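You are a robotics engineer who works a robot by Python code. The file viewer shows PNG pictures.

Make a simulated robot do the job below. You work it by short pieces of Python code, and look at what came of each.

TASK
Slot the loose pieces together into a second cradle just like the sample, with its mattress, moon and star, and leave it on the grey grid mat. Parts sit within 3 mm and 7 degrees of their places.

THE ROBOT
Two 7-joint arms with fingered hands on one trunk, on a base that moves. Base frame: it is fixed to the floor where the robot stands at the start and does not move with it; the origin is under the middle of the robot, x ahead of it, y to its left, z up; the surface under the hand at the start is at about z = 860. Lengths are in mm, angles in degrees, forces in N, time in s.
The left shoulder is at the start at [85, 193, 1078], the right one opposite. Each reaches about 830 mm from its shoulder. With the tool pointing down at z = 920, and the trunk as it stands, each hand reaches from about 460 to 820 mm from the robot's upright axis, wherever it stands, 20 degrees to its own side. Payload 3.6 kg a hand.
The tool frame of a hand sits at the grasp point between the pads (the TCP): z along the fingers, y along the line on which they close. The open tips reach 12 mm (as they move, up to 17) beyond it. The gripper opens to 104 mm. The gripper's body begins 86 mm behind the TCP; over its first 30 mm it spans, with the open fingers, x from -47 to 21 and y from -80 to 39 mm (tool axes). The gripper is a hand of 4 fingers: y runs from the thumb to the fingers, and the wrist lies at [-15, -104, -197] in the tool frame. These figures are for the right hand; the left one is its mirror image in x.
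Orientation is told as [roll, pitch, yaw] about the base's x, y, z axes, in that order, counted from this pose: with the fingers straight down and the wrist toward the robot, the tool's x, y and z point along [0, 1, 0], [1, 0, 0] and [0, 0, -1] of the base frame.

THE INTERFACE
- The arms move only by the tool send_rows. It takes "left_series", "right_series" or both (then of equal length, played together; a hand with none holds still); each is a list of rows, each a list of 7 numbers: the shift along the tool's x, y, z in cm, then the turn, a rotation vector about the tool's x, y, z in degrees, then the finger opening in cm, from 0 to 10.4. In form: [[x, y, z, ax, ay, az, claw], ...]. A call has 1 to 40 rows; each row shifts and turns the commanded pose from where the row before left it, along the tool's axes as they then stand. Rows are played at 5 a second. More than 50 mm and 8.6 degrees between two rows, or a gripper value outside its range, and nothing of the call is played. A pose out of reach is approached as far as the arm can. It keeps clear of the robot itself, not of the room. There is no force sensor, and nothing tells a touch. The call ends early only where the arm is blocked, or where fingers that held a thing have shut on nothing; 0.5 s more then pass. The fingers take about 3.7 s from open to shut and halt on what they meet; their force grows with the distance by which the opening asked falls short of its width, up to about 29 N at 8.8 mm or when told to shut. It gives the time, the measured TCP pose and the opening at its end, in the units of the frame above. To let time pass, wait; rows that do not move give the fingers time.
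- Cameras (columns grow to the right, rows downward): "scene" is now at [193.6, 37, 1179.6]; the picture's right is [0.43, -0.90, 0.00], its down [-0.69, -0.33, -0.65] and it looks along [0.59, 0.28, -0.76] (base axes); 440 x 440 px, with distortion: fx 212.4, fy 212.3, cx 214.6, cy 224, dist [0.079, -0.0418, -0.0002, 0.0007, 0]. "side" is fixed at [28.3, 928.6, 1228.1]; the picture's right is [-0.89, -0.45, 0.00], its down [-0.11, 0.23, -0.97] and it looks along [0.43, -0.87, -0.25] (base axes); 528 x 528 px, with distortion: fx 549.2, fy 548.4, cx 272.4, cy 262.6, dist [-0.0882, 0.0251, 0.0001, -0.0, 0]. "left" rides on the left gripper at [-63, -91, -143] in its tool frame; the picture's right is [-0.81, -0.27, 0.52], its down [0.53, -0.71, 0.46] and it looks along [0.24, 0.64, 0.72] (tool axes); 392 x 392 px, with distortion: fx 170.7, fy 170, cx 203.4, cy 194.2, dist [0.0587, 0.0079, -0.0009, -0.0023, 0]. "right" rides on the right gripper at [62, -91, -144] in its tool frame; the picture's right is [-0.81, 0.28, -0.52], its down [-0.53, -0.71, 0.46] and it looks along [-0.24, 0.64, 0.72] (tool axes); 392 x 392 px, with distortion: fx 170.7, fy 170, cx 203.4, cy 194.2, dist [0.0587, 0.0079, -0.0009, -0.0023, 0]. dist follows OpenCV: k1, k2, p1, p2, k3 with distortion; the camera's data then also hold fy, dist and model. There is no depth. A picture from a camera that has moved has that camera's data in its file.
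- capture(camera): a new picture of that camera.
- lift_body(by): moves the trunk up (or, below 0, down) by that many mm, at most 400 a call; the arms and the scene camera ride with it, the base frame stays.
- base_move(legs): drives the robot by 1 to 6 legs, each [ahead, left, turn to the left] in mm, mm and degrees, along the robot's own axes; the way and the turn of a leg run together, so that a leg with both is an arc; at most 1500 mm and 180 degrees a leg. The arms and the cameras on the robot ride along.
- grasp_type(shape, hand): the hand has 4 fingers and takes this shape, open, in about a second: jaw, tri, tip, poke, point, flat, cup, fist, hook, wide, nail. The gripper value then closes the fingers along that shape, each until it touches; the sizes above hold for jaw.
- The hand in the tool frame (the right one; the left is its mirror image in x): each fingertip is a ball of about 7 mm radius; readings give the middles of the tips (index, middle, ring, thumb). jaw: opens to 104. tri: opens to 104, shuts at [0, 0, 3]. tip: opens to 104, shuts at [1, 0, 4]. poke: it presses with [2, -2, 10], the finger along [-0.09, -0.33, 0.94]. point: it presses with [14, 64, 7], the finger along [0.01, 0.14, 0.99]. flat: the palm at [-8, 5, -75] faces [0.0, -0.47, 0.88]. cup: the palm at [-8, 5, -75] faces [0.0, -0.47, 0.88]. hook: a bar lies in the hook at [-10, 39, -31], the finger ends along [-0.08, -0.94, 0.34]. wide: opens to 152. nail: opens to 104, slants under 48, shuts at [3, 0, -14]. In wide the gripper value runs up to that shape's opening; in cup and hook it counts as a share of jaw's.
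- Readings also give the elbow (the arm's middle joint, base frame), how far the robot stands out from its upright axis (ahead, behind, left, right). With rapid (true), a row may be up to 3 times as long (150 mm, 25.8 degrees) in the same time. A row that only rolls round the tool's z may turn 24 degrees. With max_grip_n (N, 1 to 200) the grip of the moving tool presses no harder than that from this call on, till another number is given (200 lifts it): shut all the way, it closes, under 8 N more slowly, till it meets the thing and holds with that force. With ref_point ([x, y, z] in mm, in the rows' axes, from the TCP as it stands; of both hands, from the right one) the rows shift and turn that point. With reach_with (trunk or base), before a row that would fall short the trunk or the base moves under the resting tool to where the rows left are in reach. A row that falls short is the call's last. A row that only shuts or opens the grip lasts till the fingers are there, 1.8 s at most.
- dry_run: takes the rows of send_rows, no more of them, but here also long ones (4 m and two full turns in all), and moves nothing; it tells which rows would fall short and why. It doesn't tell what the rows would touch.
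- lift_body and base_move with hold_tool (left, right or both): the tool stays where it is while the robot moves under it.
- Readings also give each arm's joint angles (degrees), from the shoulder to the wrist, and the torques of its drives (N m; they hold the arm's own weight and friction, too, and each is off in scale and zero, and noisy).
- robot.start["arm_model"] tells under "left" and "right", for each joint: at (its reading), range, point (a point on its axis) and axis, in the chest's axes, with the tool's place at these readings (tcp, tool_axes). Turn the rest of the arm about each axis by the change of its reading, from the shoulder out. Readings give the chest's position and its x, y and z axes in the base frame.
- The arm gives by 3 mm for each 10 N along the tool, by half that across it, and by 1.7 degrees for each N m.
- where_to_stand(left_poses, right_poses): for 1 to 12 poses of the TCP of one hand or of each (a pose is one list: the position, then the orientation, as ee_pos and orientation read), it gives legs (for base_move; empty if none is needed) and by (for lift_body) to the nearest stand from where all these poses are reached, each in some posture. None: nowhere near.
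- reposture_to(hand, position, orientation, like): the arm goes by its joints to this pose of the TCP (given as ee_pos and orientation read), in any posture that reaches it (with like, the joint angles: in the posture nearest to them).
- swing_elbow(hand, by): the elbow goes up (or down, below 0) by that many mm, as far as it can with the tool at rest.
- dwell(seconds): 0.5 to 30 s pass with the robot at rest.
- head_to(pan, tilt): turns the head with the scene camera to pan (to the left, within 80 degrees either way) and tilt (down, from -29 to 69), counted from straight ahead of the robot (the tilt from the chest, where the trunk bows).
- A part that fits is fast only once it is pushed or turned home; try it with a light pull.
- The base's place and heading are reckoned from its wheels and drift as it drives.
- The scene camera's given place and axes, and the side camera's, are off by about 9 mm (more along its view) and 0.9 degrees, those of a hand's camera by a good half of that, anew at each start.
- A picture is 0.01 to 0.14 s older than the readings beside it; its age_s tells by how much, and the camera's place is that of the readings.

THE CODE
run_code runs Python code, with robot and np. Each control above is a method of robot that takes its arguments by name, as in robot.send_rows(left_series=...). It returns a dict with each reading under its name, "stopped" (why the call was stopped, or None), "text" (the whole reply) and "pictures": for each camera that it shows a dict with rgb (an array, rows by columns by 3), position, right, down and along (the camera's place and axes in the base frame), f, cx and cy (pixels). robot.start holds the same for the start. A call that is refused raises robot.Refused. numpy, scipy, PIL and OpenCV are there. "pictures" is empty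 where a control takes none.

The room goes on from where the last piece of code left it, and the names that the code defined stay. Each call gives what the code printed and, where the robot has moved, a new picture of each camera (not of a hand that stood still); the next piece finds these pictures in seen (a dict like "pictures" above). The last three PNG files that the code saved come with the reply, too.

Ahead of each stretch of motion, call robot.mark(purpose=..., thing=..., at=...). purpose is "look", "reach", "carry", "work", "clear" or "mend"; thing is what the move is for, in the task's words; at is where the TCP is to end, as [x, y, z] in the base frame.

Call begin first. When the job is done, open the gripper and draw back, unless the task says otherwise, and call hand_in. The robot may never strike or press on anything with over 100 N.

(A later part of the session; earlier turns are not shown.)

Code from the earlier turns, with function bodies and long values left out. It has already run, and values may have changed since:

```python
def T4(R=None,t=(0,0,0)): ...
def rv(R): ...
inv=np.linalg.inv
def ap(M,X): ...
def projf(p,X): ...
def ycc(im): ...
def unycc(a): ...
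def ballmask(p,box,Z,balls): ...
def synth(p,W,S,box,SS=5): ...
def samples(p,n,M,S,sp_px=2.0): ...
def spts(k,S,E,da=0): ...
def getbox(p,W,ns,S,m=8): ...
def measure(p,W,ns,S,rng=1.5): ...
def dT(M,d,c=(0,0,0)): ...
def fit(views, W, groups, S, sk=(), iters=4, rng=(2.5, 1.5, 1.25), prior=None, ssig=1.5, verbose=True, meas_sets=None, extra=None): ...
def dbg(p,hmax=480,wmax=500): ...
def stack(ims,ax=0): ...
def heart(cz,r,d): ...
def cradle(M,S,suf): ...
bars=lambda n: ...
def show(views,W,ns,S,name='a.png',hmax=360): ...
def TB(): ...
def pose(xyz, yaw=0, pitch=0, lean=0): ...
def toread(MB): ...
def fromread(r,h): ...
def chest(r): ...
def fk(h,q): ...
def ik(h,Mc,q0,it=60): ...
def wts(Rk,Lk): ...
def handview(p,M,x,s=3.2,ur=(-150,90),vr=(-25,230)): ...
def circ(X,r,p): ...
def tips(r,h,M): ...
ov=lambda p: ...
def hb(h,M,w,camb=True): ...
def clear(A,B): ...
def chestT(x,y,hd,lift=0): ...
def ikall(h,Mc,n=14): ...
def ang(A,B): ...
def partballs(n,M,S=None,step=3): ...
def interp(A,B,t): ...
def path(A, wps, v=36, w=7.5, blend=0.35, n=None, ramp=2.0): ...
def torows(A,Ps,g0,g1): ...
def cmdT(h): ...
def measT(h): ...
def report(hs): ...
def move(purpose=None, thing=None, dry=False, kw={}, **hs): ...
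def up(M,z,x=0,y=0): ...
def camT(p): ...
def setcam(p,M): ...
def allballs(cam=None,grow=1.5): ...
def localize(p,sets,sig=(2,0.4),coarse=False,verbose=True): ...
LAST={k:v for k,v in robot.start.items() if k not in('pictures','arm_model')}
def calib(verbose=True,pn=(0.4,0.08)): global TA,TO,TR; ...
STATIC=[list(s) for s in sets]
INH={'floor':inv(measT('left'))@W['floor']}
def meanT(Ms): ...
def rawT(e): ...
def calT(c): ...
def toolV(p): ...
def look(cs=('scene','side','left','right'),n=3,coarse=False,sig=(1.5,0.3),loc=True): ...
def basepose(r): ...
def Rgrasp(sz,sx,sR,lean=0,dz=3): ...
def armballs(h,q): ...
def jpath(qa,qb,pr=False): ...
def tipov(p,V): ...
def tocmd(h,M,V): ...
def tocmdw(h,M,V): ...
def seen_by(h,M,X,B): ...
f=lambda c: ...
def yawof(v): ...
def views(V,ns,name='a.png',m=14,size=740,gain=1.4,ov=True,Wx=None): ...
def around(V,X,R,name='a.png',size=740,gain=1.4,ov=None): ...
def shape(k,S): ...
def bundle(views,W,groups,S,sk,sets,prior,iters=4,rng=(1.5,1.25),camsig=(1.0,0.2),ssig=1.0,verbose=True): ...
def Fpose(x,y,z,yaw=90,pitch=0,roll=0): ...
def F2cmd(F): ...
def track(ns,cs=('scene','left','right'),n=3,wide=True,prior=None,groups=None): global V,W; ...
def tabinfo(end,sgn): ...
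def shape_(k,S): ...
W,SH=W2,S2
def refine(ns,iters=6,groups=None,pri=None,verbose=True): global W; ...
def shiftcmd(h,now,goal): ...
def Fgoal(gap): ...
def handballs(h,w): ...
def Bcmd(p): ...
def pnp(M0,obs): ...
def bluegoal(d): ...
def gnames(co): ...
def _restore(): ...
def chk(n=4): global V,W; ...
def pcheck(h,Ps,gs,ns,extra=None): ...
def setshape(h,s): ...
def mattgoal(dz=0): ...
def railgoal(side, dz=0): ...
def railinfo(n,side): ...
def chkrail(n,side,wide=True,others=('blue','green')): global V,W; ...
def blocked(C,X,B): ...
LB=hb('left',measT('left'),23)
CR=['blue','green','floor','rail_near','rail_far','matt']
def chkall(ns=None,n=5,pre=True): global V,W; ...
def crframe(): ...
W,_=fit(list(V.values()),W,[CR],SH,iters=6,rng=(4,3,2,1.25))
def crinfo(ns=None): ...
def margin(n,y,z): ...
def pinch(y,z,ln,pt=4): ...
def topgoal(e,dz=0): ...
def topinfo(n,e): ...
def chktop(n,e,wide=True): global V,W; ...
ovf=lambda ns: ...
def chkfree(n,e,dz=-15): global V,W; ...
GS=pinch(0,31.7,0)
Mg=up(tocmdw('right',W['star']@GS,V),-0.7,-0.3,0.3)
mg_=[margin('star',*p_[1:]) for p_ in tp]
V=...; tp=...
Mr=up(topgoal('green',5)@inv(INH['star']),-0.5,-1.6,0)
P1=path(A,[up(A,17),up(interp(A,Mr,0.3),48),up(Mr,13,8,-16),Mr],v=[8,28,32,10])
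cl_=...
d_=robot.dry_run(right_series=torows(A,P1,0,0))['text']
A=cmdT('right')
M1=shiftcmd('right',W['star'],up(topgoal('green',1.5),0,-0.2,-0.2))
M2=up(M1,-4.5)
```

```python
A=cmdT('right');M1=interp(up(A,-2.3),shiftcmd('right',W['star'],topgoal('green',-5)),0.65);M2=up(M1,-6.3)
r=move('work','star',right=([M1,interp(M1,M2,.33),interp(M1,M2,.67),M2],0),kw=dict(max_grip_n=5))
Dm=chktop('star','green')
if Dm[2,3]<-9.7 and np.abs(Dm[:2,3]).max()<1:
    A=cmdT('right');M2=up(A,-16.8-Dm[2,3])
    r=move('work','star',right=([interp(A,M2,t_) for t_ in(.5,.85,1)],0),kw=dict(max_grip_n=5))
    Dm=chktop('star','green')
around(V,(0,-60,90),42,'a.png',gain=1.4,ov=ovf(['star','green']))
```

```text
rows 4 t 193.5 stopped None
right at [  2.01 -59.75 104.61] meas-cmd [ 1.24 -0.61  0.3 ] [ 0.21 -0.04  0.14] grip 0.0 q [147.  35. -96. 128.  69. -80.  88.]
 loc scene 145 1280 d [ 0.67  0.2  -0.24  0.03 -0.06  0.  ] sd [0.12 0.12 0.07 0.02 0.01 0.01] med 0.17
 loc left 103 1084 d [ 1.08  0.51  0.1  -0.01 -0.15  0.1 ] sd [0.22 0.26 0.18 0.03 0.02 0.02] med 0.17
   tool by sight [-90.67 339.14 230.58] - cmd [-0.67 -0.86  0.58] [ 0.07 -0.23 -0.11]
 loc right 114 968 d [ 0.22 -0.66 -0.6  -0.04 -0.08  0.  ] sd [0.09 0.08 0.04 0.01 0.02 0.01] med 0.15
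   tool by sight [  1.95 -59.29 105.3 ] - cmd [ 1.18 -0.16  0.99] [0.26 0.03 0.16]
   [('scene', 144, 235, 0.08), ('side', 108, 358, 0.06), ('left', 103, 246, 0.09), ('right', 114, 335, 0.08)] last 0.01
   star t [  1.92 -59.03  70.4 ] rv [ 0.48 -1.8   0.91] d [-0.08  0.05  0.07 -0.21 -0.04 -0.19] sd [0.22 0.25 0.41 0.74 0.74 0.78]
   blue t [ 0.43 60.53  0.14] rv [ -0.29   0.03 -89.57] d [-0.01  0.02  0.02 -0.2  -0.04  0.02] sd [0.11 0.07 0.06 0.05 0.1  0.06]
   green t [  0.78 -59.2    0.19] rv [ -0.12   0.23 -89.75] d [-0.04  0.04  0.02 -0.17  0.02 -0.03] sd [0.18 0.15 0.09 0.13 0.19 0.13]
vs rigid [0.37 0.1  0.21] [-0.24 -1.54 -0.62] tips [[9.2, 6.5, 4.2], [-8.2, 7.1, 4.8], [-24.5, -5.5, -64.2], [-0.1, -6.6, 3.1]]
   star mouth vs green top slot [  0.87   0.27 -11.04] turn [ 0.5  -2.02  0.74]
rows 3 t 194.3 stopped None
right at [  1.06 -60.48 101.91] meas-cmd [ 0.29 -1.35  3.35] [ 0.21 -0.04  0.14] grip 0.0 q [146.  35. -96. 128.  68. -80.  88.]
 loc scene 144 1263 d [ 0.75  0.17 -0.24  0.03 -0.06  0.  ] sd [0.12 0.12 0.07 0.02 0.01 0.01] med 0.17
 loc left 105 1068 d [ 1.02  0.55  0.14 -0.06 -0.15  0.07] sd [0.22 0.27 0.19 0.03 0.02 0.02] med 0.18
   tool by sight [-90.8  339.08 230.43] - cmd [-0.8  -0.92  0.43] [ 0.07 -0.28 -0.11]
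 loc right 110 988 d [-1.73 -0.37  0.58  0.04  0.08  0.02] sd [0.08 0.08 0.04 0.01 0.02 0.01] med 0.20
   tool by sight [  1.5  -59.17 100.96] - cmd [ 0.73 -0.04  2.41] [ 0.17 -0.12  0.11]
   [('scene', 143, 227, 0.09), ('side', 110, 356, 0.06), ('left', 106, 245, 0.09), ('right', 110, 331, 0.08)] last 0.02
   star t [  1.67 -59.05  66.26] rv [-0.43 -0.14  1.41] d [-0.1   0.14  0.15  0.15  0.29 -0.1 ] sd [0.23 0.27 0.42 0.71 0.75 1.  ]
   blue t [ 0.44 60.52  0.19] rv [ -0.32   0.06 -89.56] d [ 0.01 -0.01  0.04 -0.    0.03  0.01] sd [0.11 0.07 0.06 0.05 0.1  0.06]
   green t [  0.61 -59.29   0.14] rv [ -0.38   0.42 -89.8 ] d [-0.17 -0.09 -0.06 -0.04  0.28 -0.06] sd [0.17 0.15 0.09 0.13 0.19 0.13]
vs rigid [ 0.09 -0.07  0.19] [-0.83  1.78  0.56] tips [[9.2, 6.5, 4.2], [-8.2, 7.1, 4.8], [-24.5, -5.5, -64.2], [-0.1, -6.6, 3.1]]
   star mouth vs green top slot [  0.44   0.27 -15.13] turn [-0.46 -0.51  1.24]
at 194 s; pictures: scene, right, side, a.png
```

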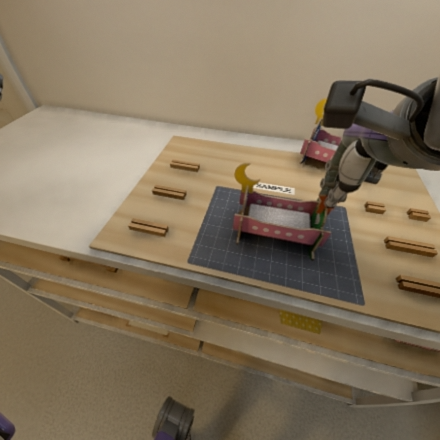

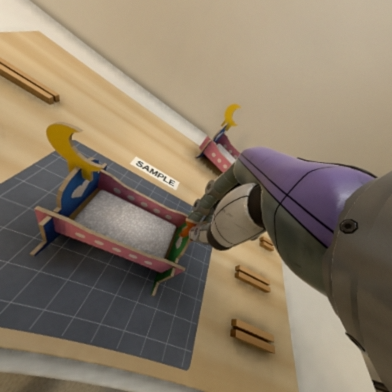

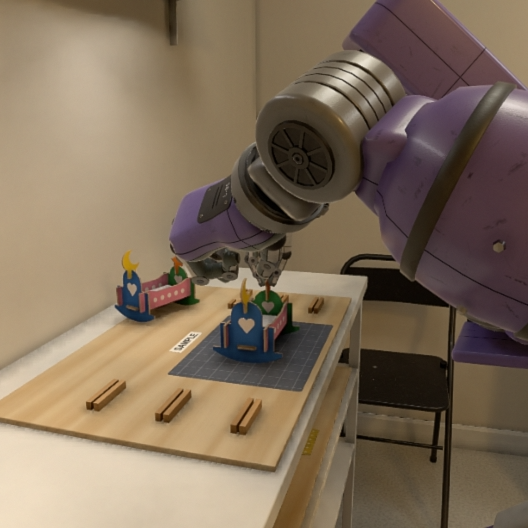

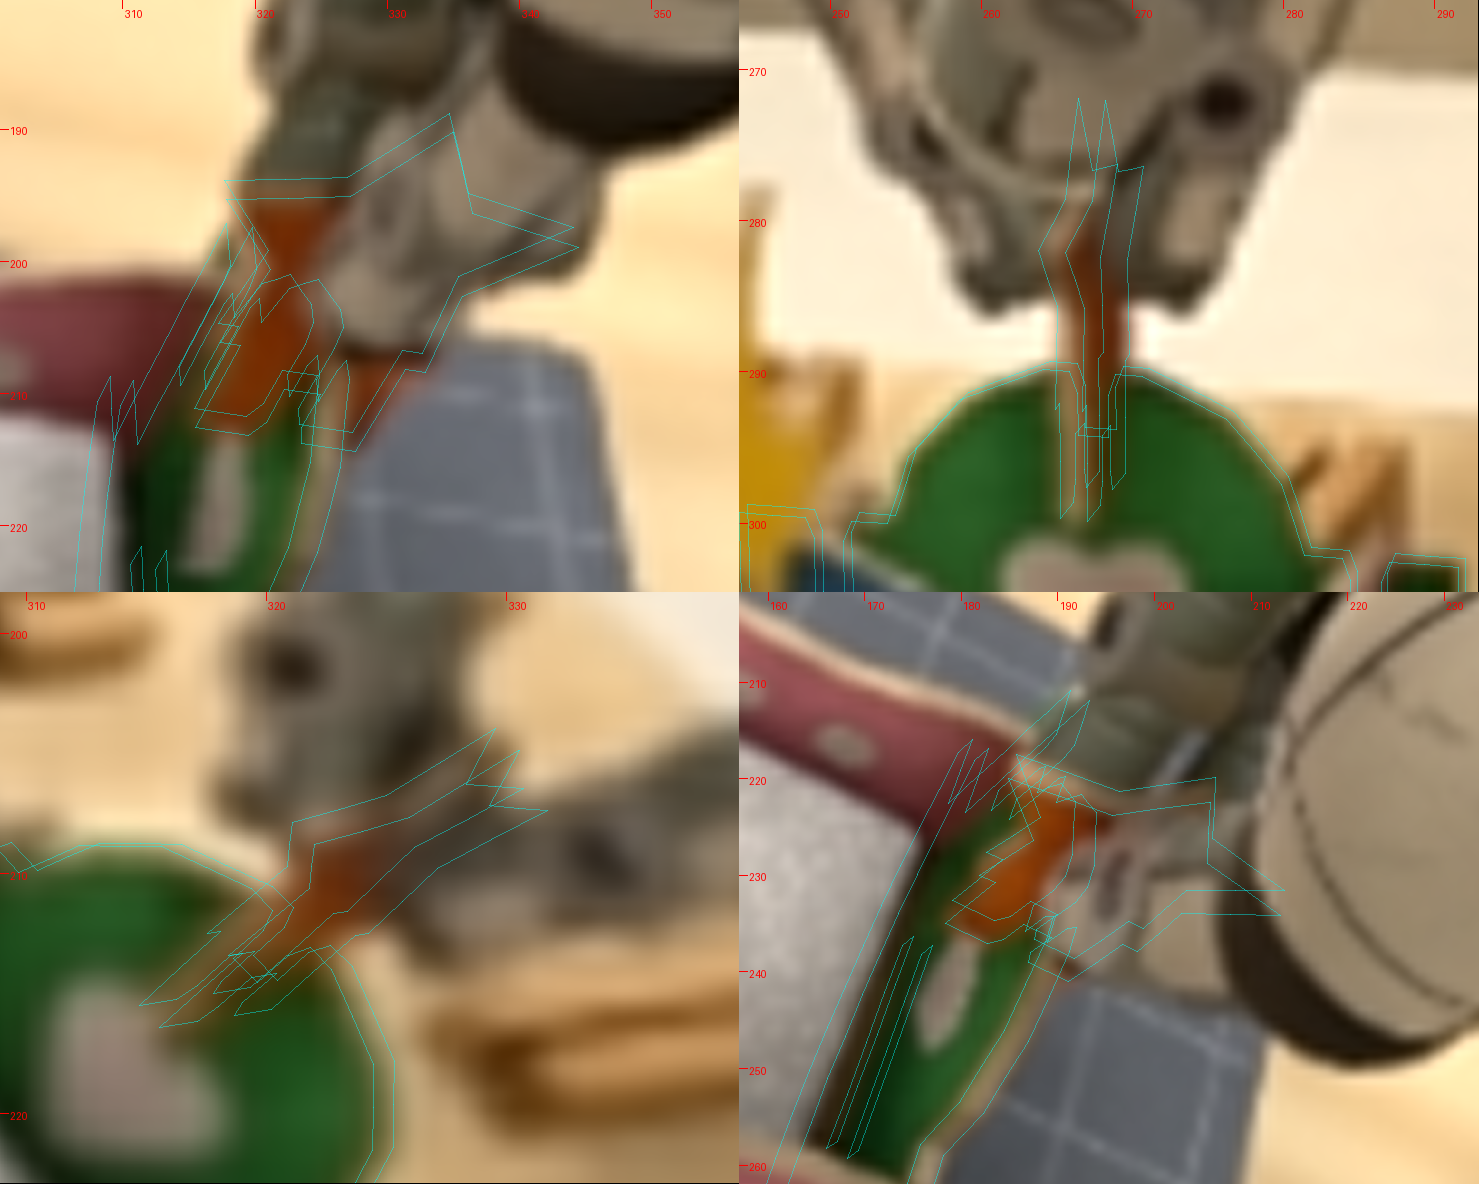

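```python
A=cmdT('right')
r=move('clear','star',right=([A],22))
V=look(('scene','side','left','right'),n=8)
W['star']=topgoal('green',-15.7)
W,_=fit(list(V.values()),W,[['star'],['moon']],SH,iters=8,rng=(3,2,1.25),verbose=False,prior={'star':[1,1,2,4,4,4],'moon':[1,1,2,4,4,4]})
ALL=CR+['moon','star']
refine(ALL,iters=8,pri={'matt':[1,1,.7,.5,.5,1],'floor':[.7,.7,.7,.5,.5,.5]})
crinfo(ALL);topinfo('moon','blue');topinfo('star','green')
Nn=cradle(crframe(),SH,'')
print('moon point offsets',ap(W['moon'],[[0,0,8],[0,4.3,24.6],[0,0,33.6],[0,0,53]])-ap(Nn['moon'],[[0,0,8],[0,4.3,24.6],[0,0,33.6],[0,0,53]]))
around(V,(0,60,108),42,'a.png',gain=1.4,ov=ovf(['moon','blue']))
```

```text
rows 1 t 195.9 stopped None
right at [  1.06 -60.48 101.51] meas-cmd [ 0.29 -1.35  2.95] [ 0.21 -0.04  0.14] grip 20.5 q [146.  35. -96. 128.  68. -80.  88.]
 loc scene 143 1265 d [ 0.74  0.21 -0.26  0.03 -0.07  0.01] sd [0.12 0.12 0.07 0.02 0.01 0.01] med 0.16
 loc left 106 1052 d [ 1.02  0.53  0.07 -0.   -0.16  0.09] sd [0.22 0.26 0.18 0.03 0.02 0.02] med 0.17
   tool by sight [-90.7  339.11 230.58] - cmd [-0.7  -0.89  0.58] [ 0.07 -0.24 -0.11]
 loc right 109 978 d [-1.71 -0.31  0.68  0.02  0.06  0.01] sd [0.08 0.08 0.04 0.01 0.02 0.01] med 0.21
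   tool by sight [  1.49 -59.22 100.43] - cmd [ 0.72 -0.09  1.88] [ 0.18 -0.09  0.12]
   [('scene', 142, 727, 0.07), ('side', 110, 640, 0.06), ('left', 106, 538, 0.07), ('right', 108, 1068, 0.07)] last 0.01
   blue t [ 0.34 60.52  0.12] rv [ -0.21   0.26 -89.55] d [-0.1  -0.   -0.07  0.2   0.06  0.01] sd [0.11 0.07 0.06 0.05 0.1  0.07]
   green t [  0.68 -59.18   0.06] rv [ -0.09   0.59 -89.76] d [ 0.07  0.11 -0.08  0.29 -0.07  0.04] sd [0.18 0.16 0.09 0.16 0.19 0.13]
   floor t [ 0.74  1.03 26.82] rv [ -0.14 -89.7    0.27] d [-0.03  0.19  0.22 -0.11  0.04  0.02] sd [0.26 0.14 0.32 0.26 0.43 0.2 ]
   rail_near t [-30.97   0.4   25.34] rv [0.14 0.43 0.22] d [ 0.16  0.16 -0.01  0.19 -0.51  0.24] sd [0.05 0.07 0.1  0.12 0.08 0.05]
   rail_far t [33.15  0.76 25.17] rv [ 0.17 -0.33  0.34] d [ 0.37  0.17 -0.07  0.15 -0.49  0.22] sd [0.18 0.12 0.19 0.16 0.28 0.12]
   matt t [ 0.19  0.2  34.05] rv [  0.08 -89.12   0.45] d [ 0.56  0.07 -0.46 -0.34  0.09 -0.4 ] sd [0.13 0.07 0.16 0.22 0.37 0.17]
   moon t [ 1.04 60.09 83.57] rv [-4.84 -0.36  0.31] d [ 0.13 -0.12  0.    0.1   0.02  0.18] sd [0.09 0.1  0.09 0.19 0.16 0.21]
   star t [  1.65 -59.13  65.76] rv [-0.36 -0.8   0.43] d [-0.1   0.16  0.22  0.01  0.1  -0.24] sd [0.18 0.28 0.27 0.58 0.41 0.51]
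cradle [0.51 0.57 0.09] [0.03 0.37 0.2 ]
   blue off [ 0.05 -0.05  0.  ] turn [-0.   -0.07  0.24]
   green off [-0.05  0.26  0.  ] turn [0.29 0.07 0.04]
   floor off [0.06 0.48 0.33] turn [-0.29 -0.07 -0.12]
   rail_near off [ 0.26 -0.04 -0.95] turn [0.12 0.07 0.02]
   rail_far off [ 0.58  0.09 -0.71] turn [ 0.14 -0.7   0.13]
   matt off [-0.54 -0.35  1.21] turn [-0.26  0.51  0.14]
   moon off [ 0.2  -0.44 -0.25] turn [-4.87 -0.71  0.09]
   star off [ 0.51  0.34 -0.01] turn [-0.39 -1.16  0.23]
   moon mouth vs blue top slot [  0.27  -0.39 -15.78] turn [-4.87 -0.71  0.09]
   star mouth vs green top slot [  0.46   0.49 -15.54] turn [-0.39 -1.16  0.23]
moon point offsets [[ 0.1   0.24 -0.28]
 [-0.12  1.63 -0.7 ]
 [-0.23  2.41 -0.37]
 [-0.48  4.06 -0.44]]
at 196 s; pictures: scene, right, side, a.png
```

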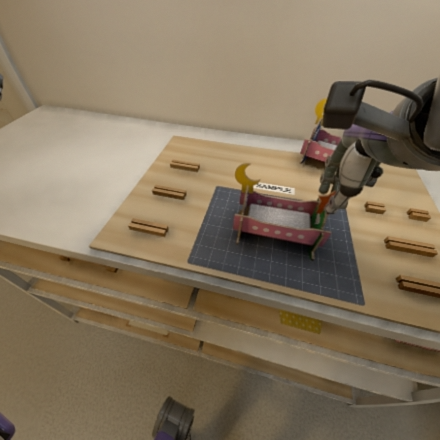

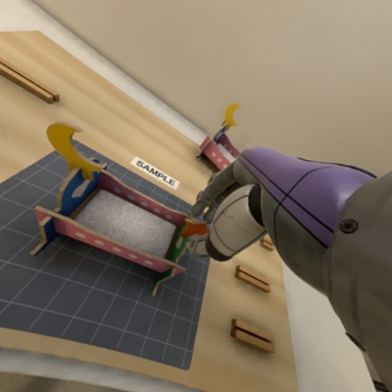

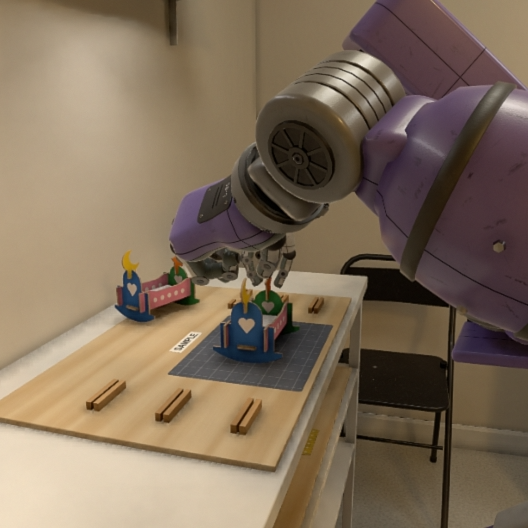

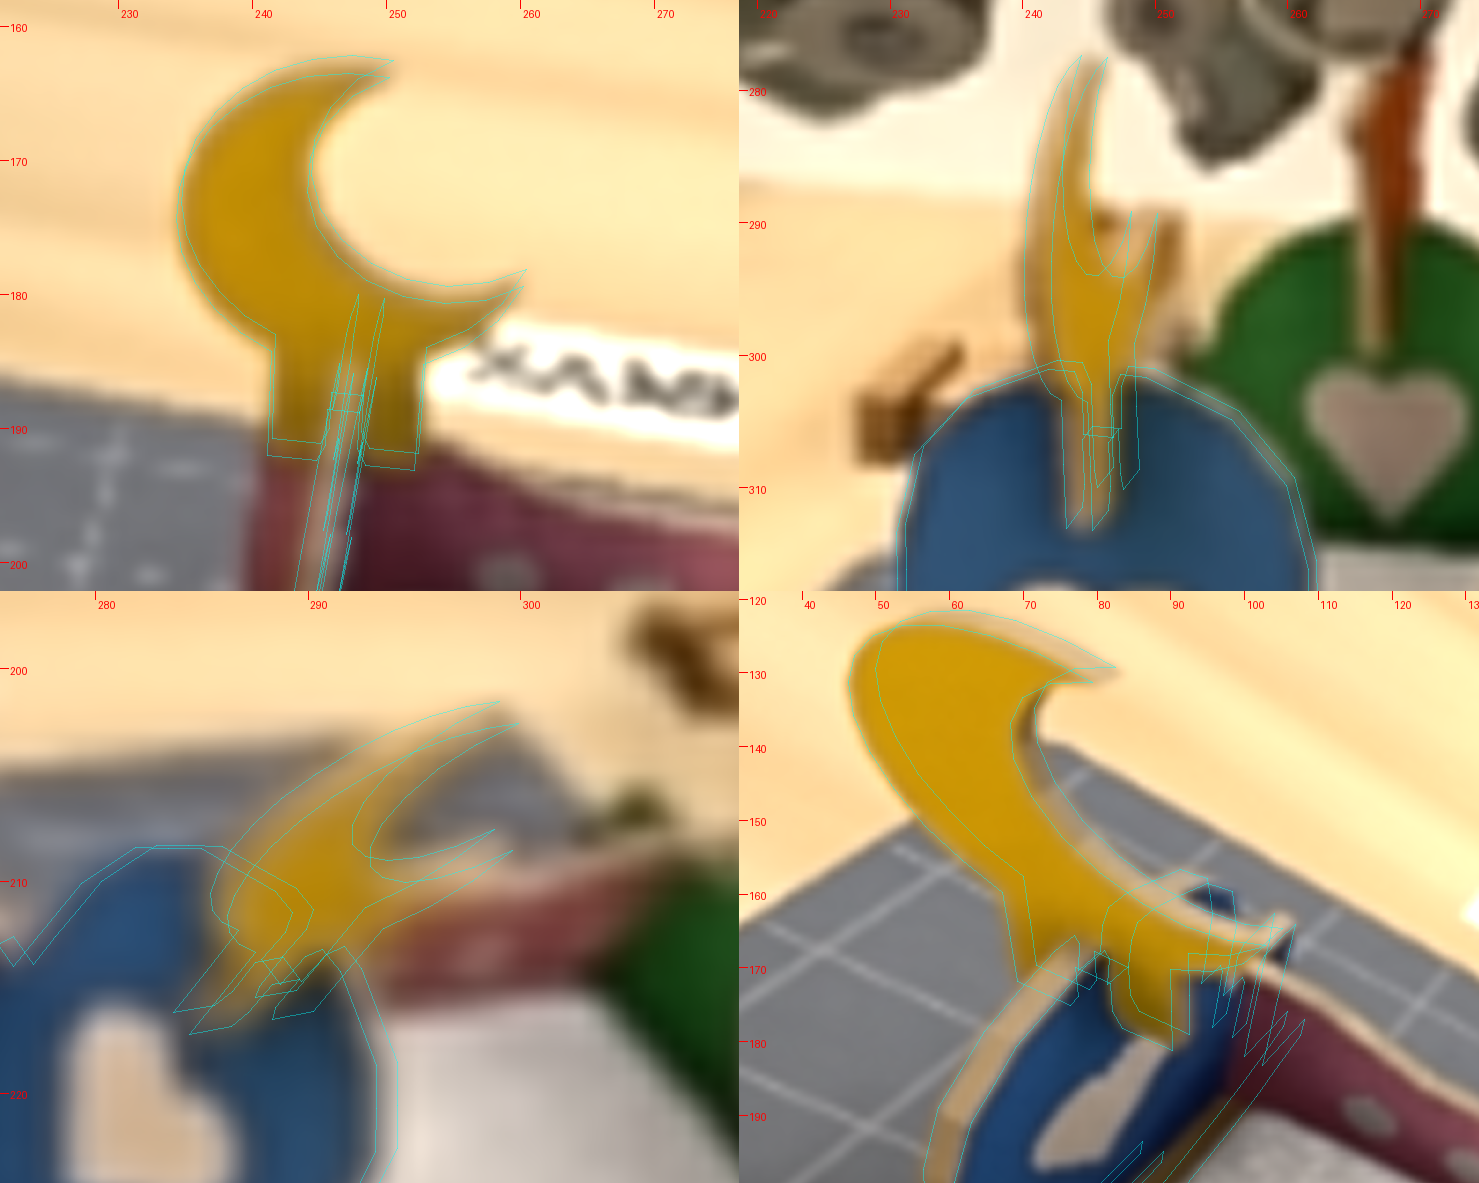

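```python
A=cmdT('right')
P1=path(A,[up(A,38,0,-8),pose((0,-190,185),0,4,0)],v=[16,30])
pcheck('right',P1,21,['green','star','moon'])
gs=[22,22]+[60]*(len(P1)-2)
d_=robot.dry_run(right_series=torows(A,P1,22,gs))['text'];print(d_)
assert d_.startswith('every row')
r=move('clear','cradle',right=(P1,gs))
V=look(('scene','side','left','right'),n=8)
refine(ALL,iters=8,pri={'matt':[1,1,.7,.5,.5,1],'floor':[.7,.7,.7,.5,.5,.5]},verbose=False)
crinfo(ALL);topinfo('moon','blue');topinfo('star','green')
smp_=[k+'_s' for k in ALL]
Wc,_=fit(list(V.values()),dict(W),[smp_],SH,iters=4,rng=(2,1.25))
views(V,ALL,'a.png',m=14,gain=1.4,ov=False)
views(V,smp_,'b.png',m=8,gain=1.4,ov=False,size=520)
```

```text
[  1. -60. 102.] [134.  35. -83. 128.  65. -90.  84.] e0.0 m16 {'green': 11.8, 'star': 8.1}
[  1. -62. 114.] [136.  35. -82. 128.  67. -91.  83.] e0.0 m16 {'green': 22.4, 'star': 8.9}
[  1. -67. 129.] [137.  36. -81. 127.  69. -91.  82.] e0.0 m17 {'star': 13.2}
[  1. -82. 142.] [137.  39. -79. 127.  71. -92.  78.] e0.0 m17 {}
[   1. -108.  153.] [137.  43. -76. 127.  73. -91.  73.] e0.0 m17 {}
[   0. -136.  164.] [136.  48. -73. 126.  74. -91.  67.] e0.0 m18 {}
[   0. -163.  174.] [135.  52. -70. 125.  76. -91.  61.] e0.0 m19 {}
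[   0. -183.  182.] [134.  55. -68. 124.  77. -90.  57.] e0.0 m20 {}
[   0. -190.  185.] [134.  56. -67. 123.  78. -90.  56.] e0.0 m21 {}
every row is in reach
right fingertips at the last pose, as now bent (base frame): [[477.0, 2.0, 1052.0], [480.0, -14.0, 1052.0], [454.0, -37.0, 1110.0], [442.0, -13.0, 1051.0]]
rows 9 t 198.1 stopped None
right at [   1.07 -190.67  187.81] meas-cmd [ 1.07 -0.67  2.81] [ 0.1   0.1  -0.24] grip 58.8 q [150.  58. -86. 123.  82. -81.  57.]
 loc scene 151 1949 d [ 0.62  0.09 -0.28  0.02 -0.05  0.  ] sd [0.1  0.1  0.07 0.01 0.01 0.  ] med 0.16
 loc left 110 1151 d [ 1.07  0.51  0.32 -0.06 -0.14  0.06] sd [0.21 0.26 0.18 0.03 0.02 0.02] med 0.18
   tool by sight [-90.68 339.03 230.36] - cmd [-0.68 -0.97  0.36] [ 0.05 -0.27 -0.1 ]
 loc right 101 1181 d [-0.33 -0.01  0.46 -0.05 -0.03  0.06] sd [0.22 0.16 0.08 0.02 0.03 0.01] med 0.16
   tool by sight [   1.18 -190.45  187.2 ] - cmd [ 1.18 -0.45  2.2 ] [ 0.16  0.14 -0.29]
cradle [0.63 0.6  0.19] [-0.02  0.14  0.2 ]
   blue off [-0.05 -0.04  0.  ] turn [-0.07  0.08  0.18]
   green off [0.05 0.06 0.  ] turn [ 0.11 -0.08  0.18]
   floor off [0.04 0.13 0.23] turn [-0.37  0.14 -0.05]
   rail_near off [ 0.25 -0.17 -0.94] turn [ 0.1   0.35 -0.02]
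   rail_far off [ 0.6   0.06 -0.98] turn [ 0.34 -0.49  0.15]
   matt off [-0.56 -0.04  1.18] turn [-0.5   0.96  0.01]
   moon off [ 0.42 -0.62 -0.25] turn [-5.2  -0.57 -0.31]
   star off [ 0.7  -0.02 -0.45] turn [-0.17 -0.58  0.01]
   moon mouth vs blue top slot [  0.35  -0.71 -15.78] turn [-5.2  -0.57 -0.31]
   star mouth vs green top slot [  0.75   0.06 -15.98] turn [-0.17 -0.58  0.01]
  views [('scene', 683, 0.06), ('side', 585, 0.06), ('left', 493, 0.06), ('right', 608, 0.07)] last step 0.01
   blue_s t [263.79 -59.65   0.08] rv [-0.08  0.03 69.81] d [-0.1   0.1   0.14  0.08  0.01 -0.  ] sd [0.07 0.06 0.05 0.04 0.05 0.05]
at 198 s; pictures: scene, right, side, a.png, b.png
```

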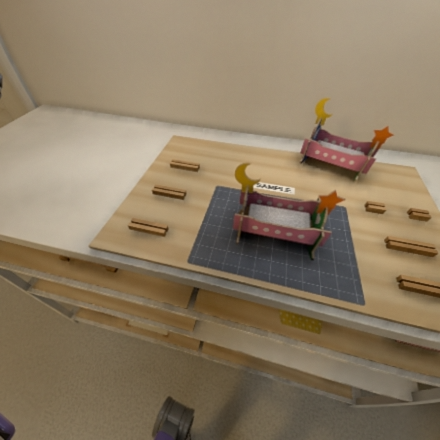

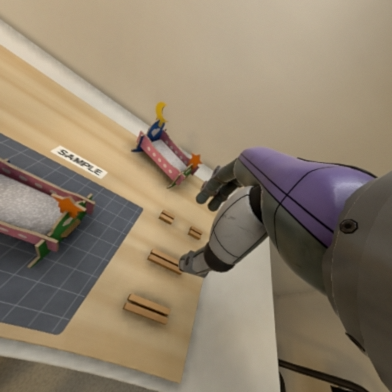

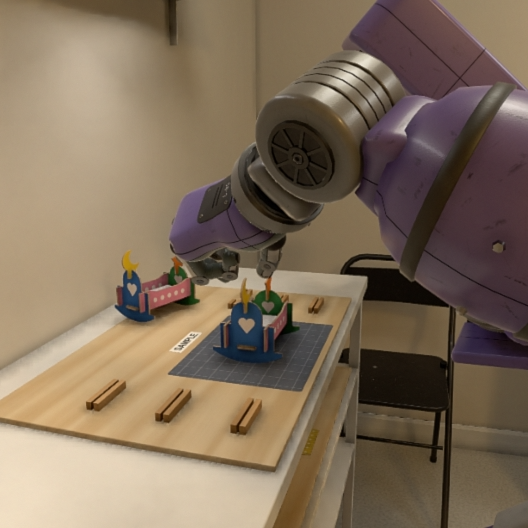

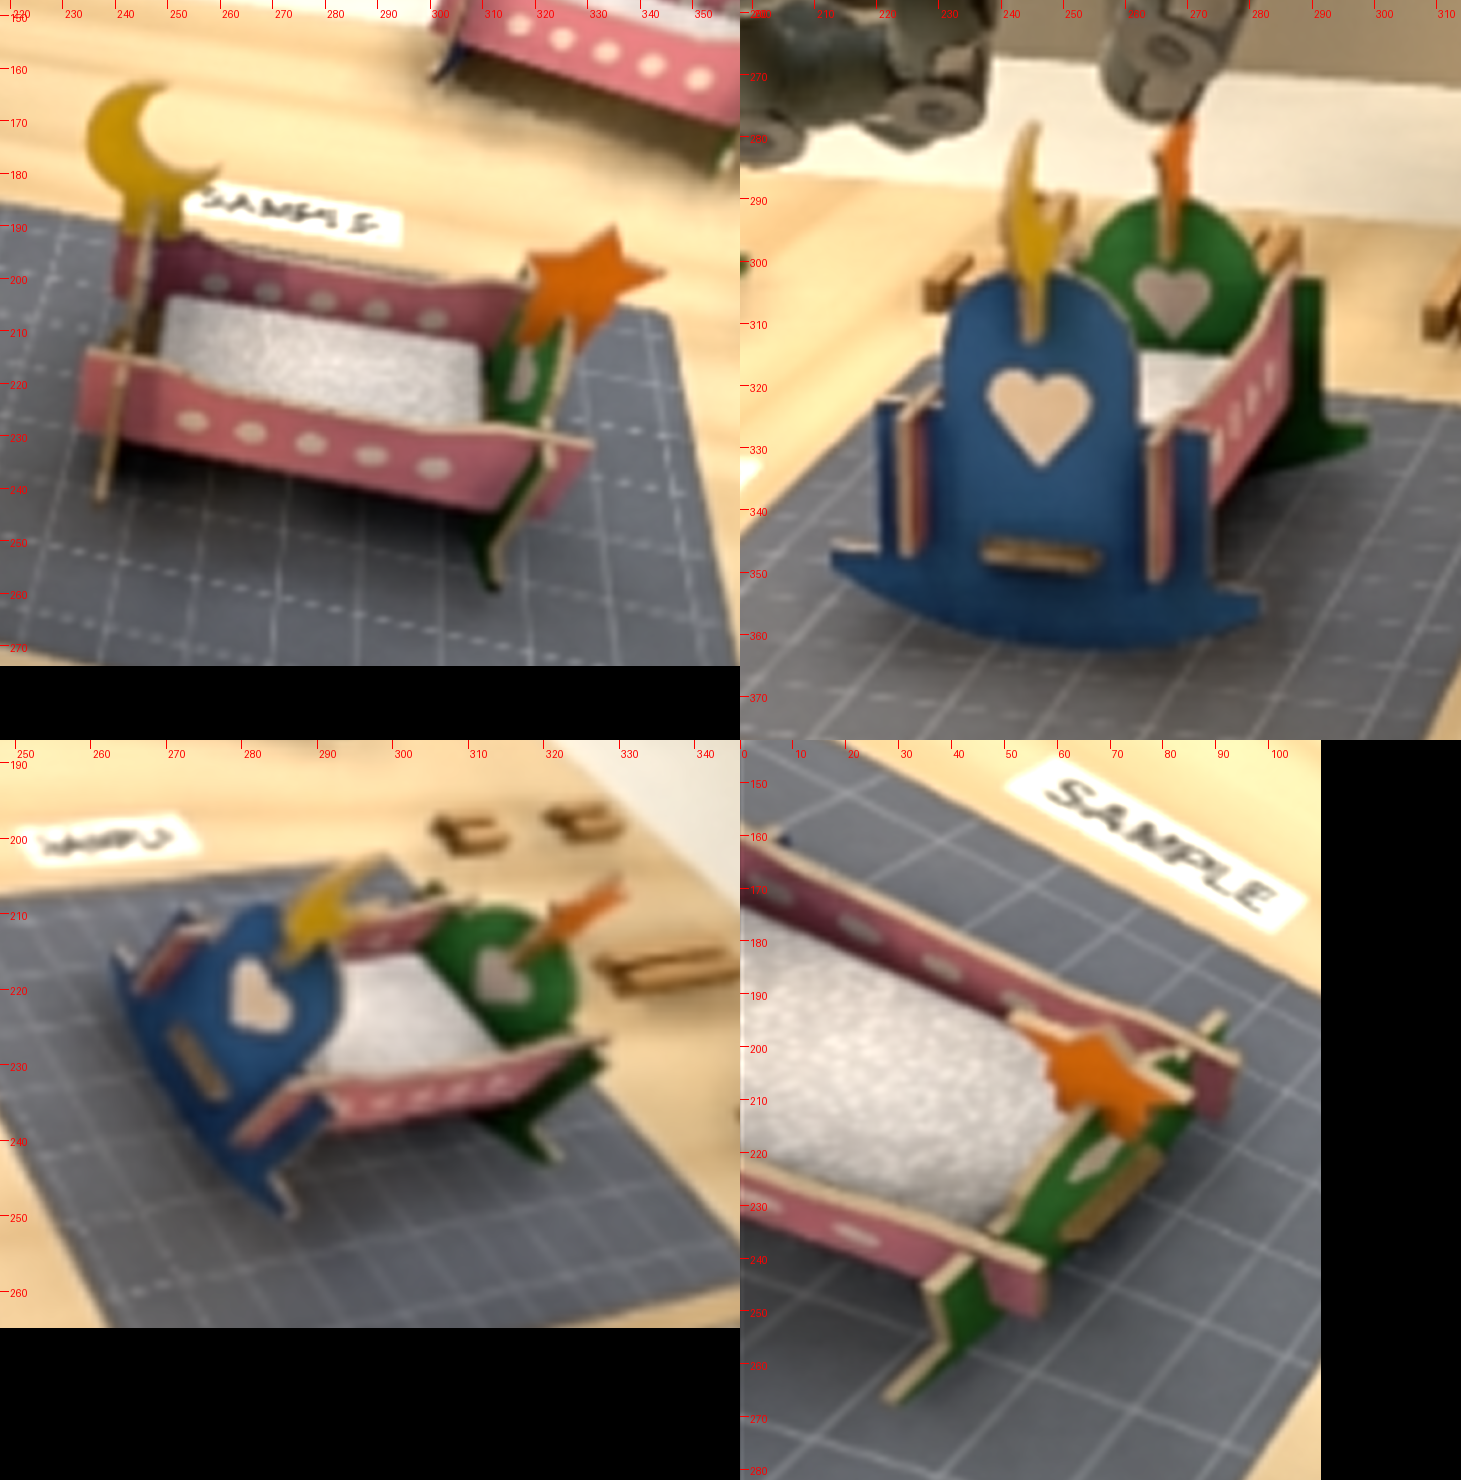

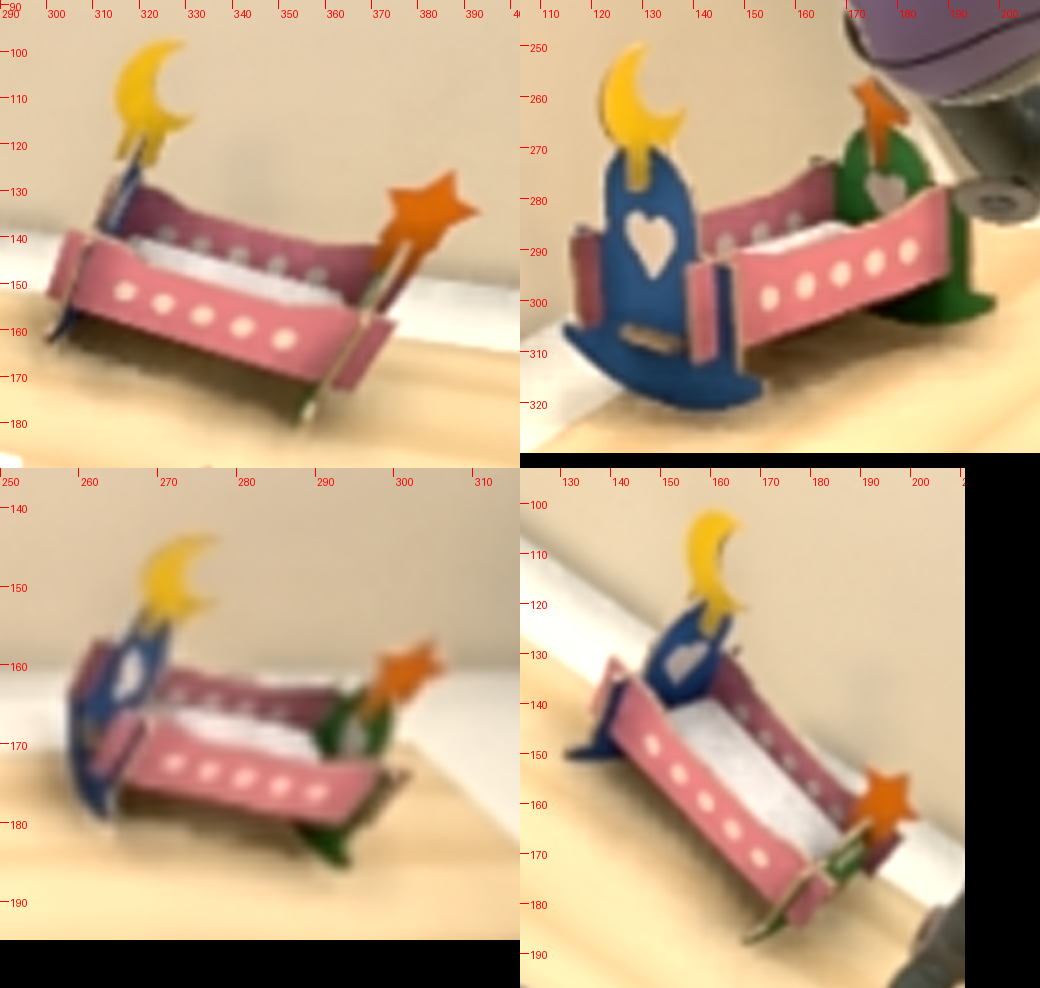

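Request:
hand_in()

```text
Handed in.
```

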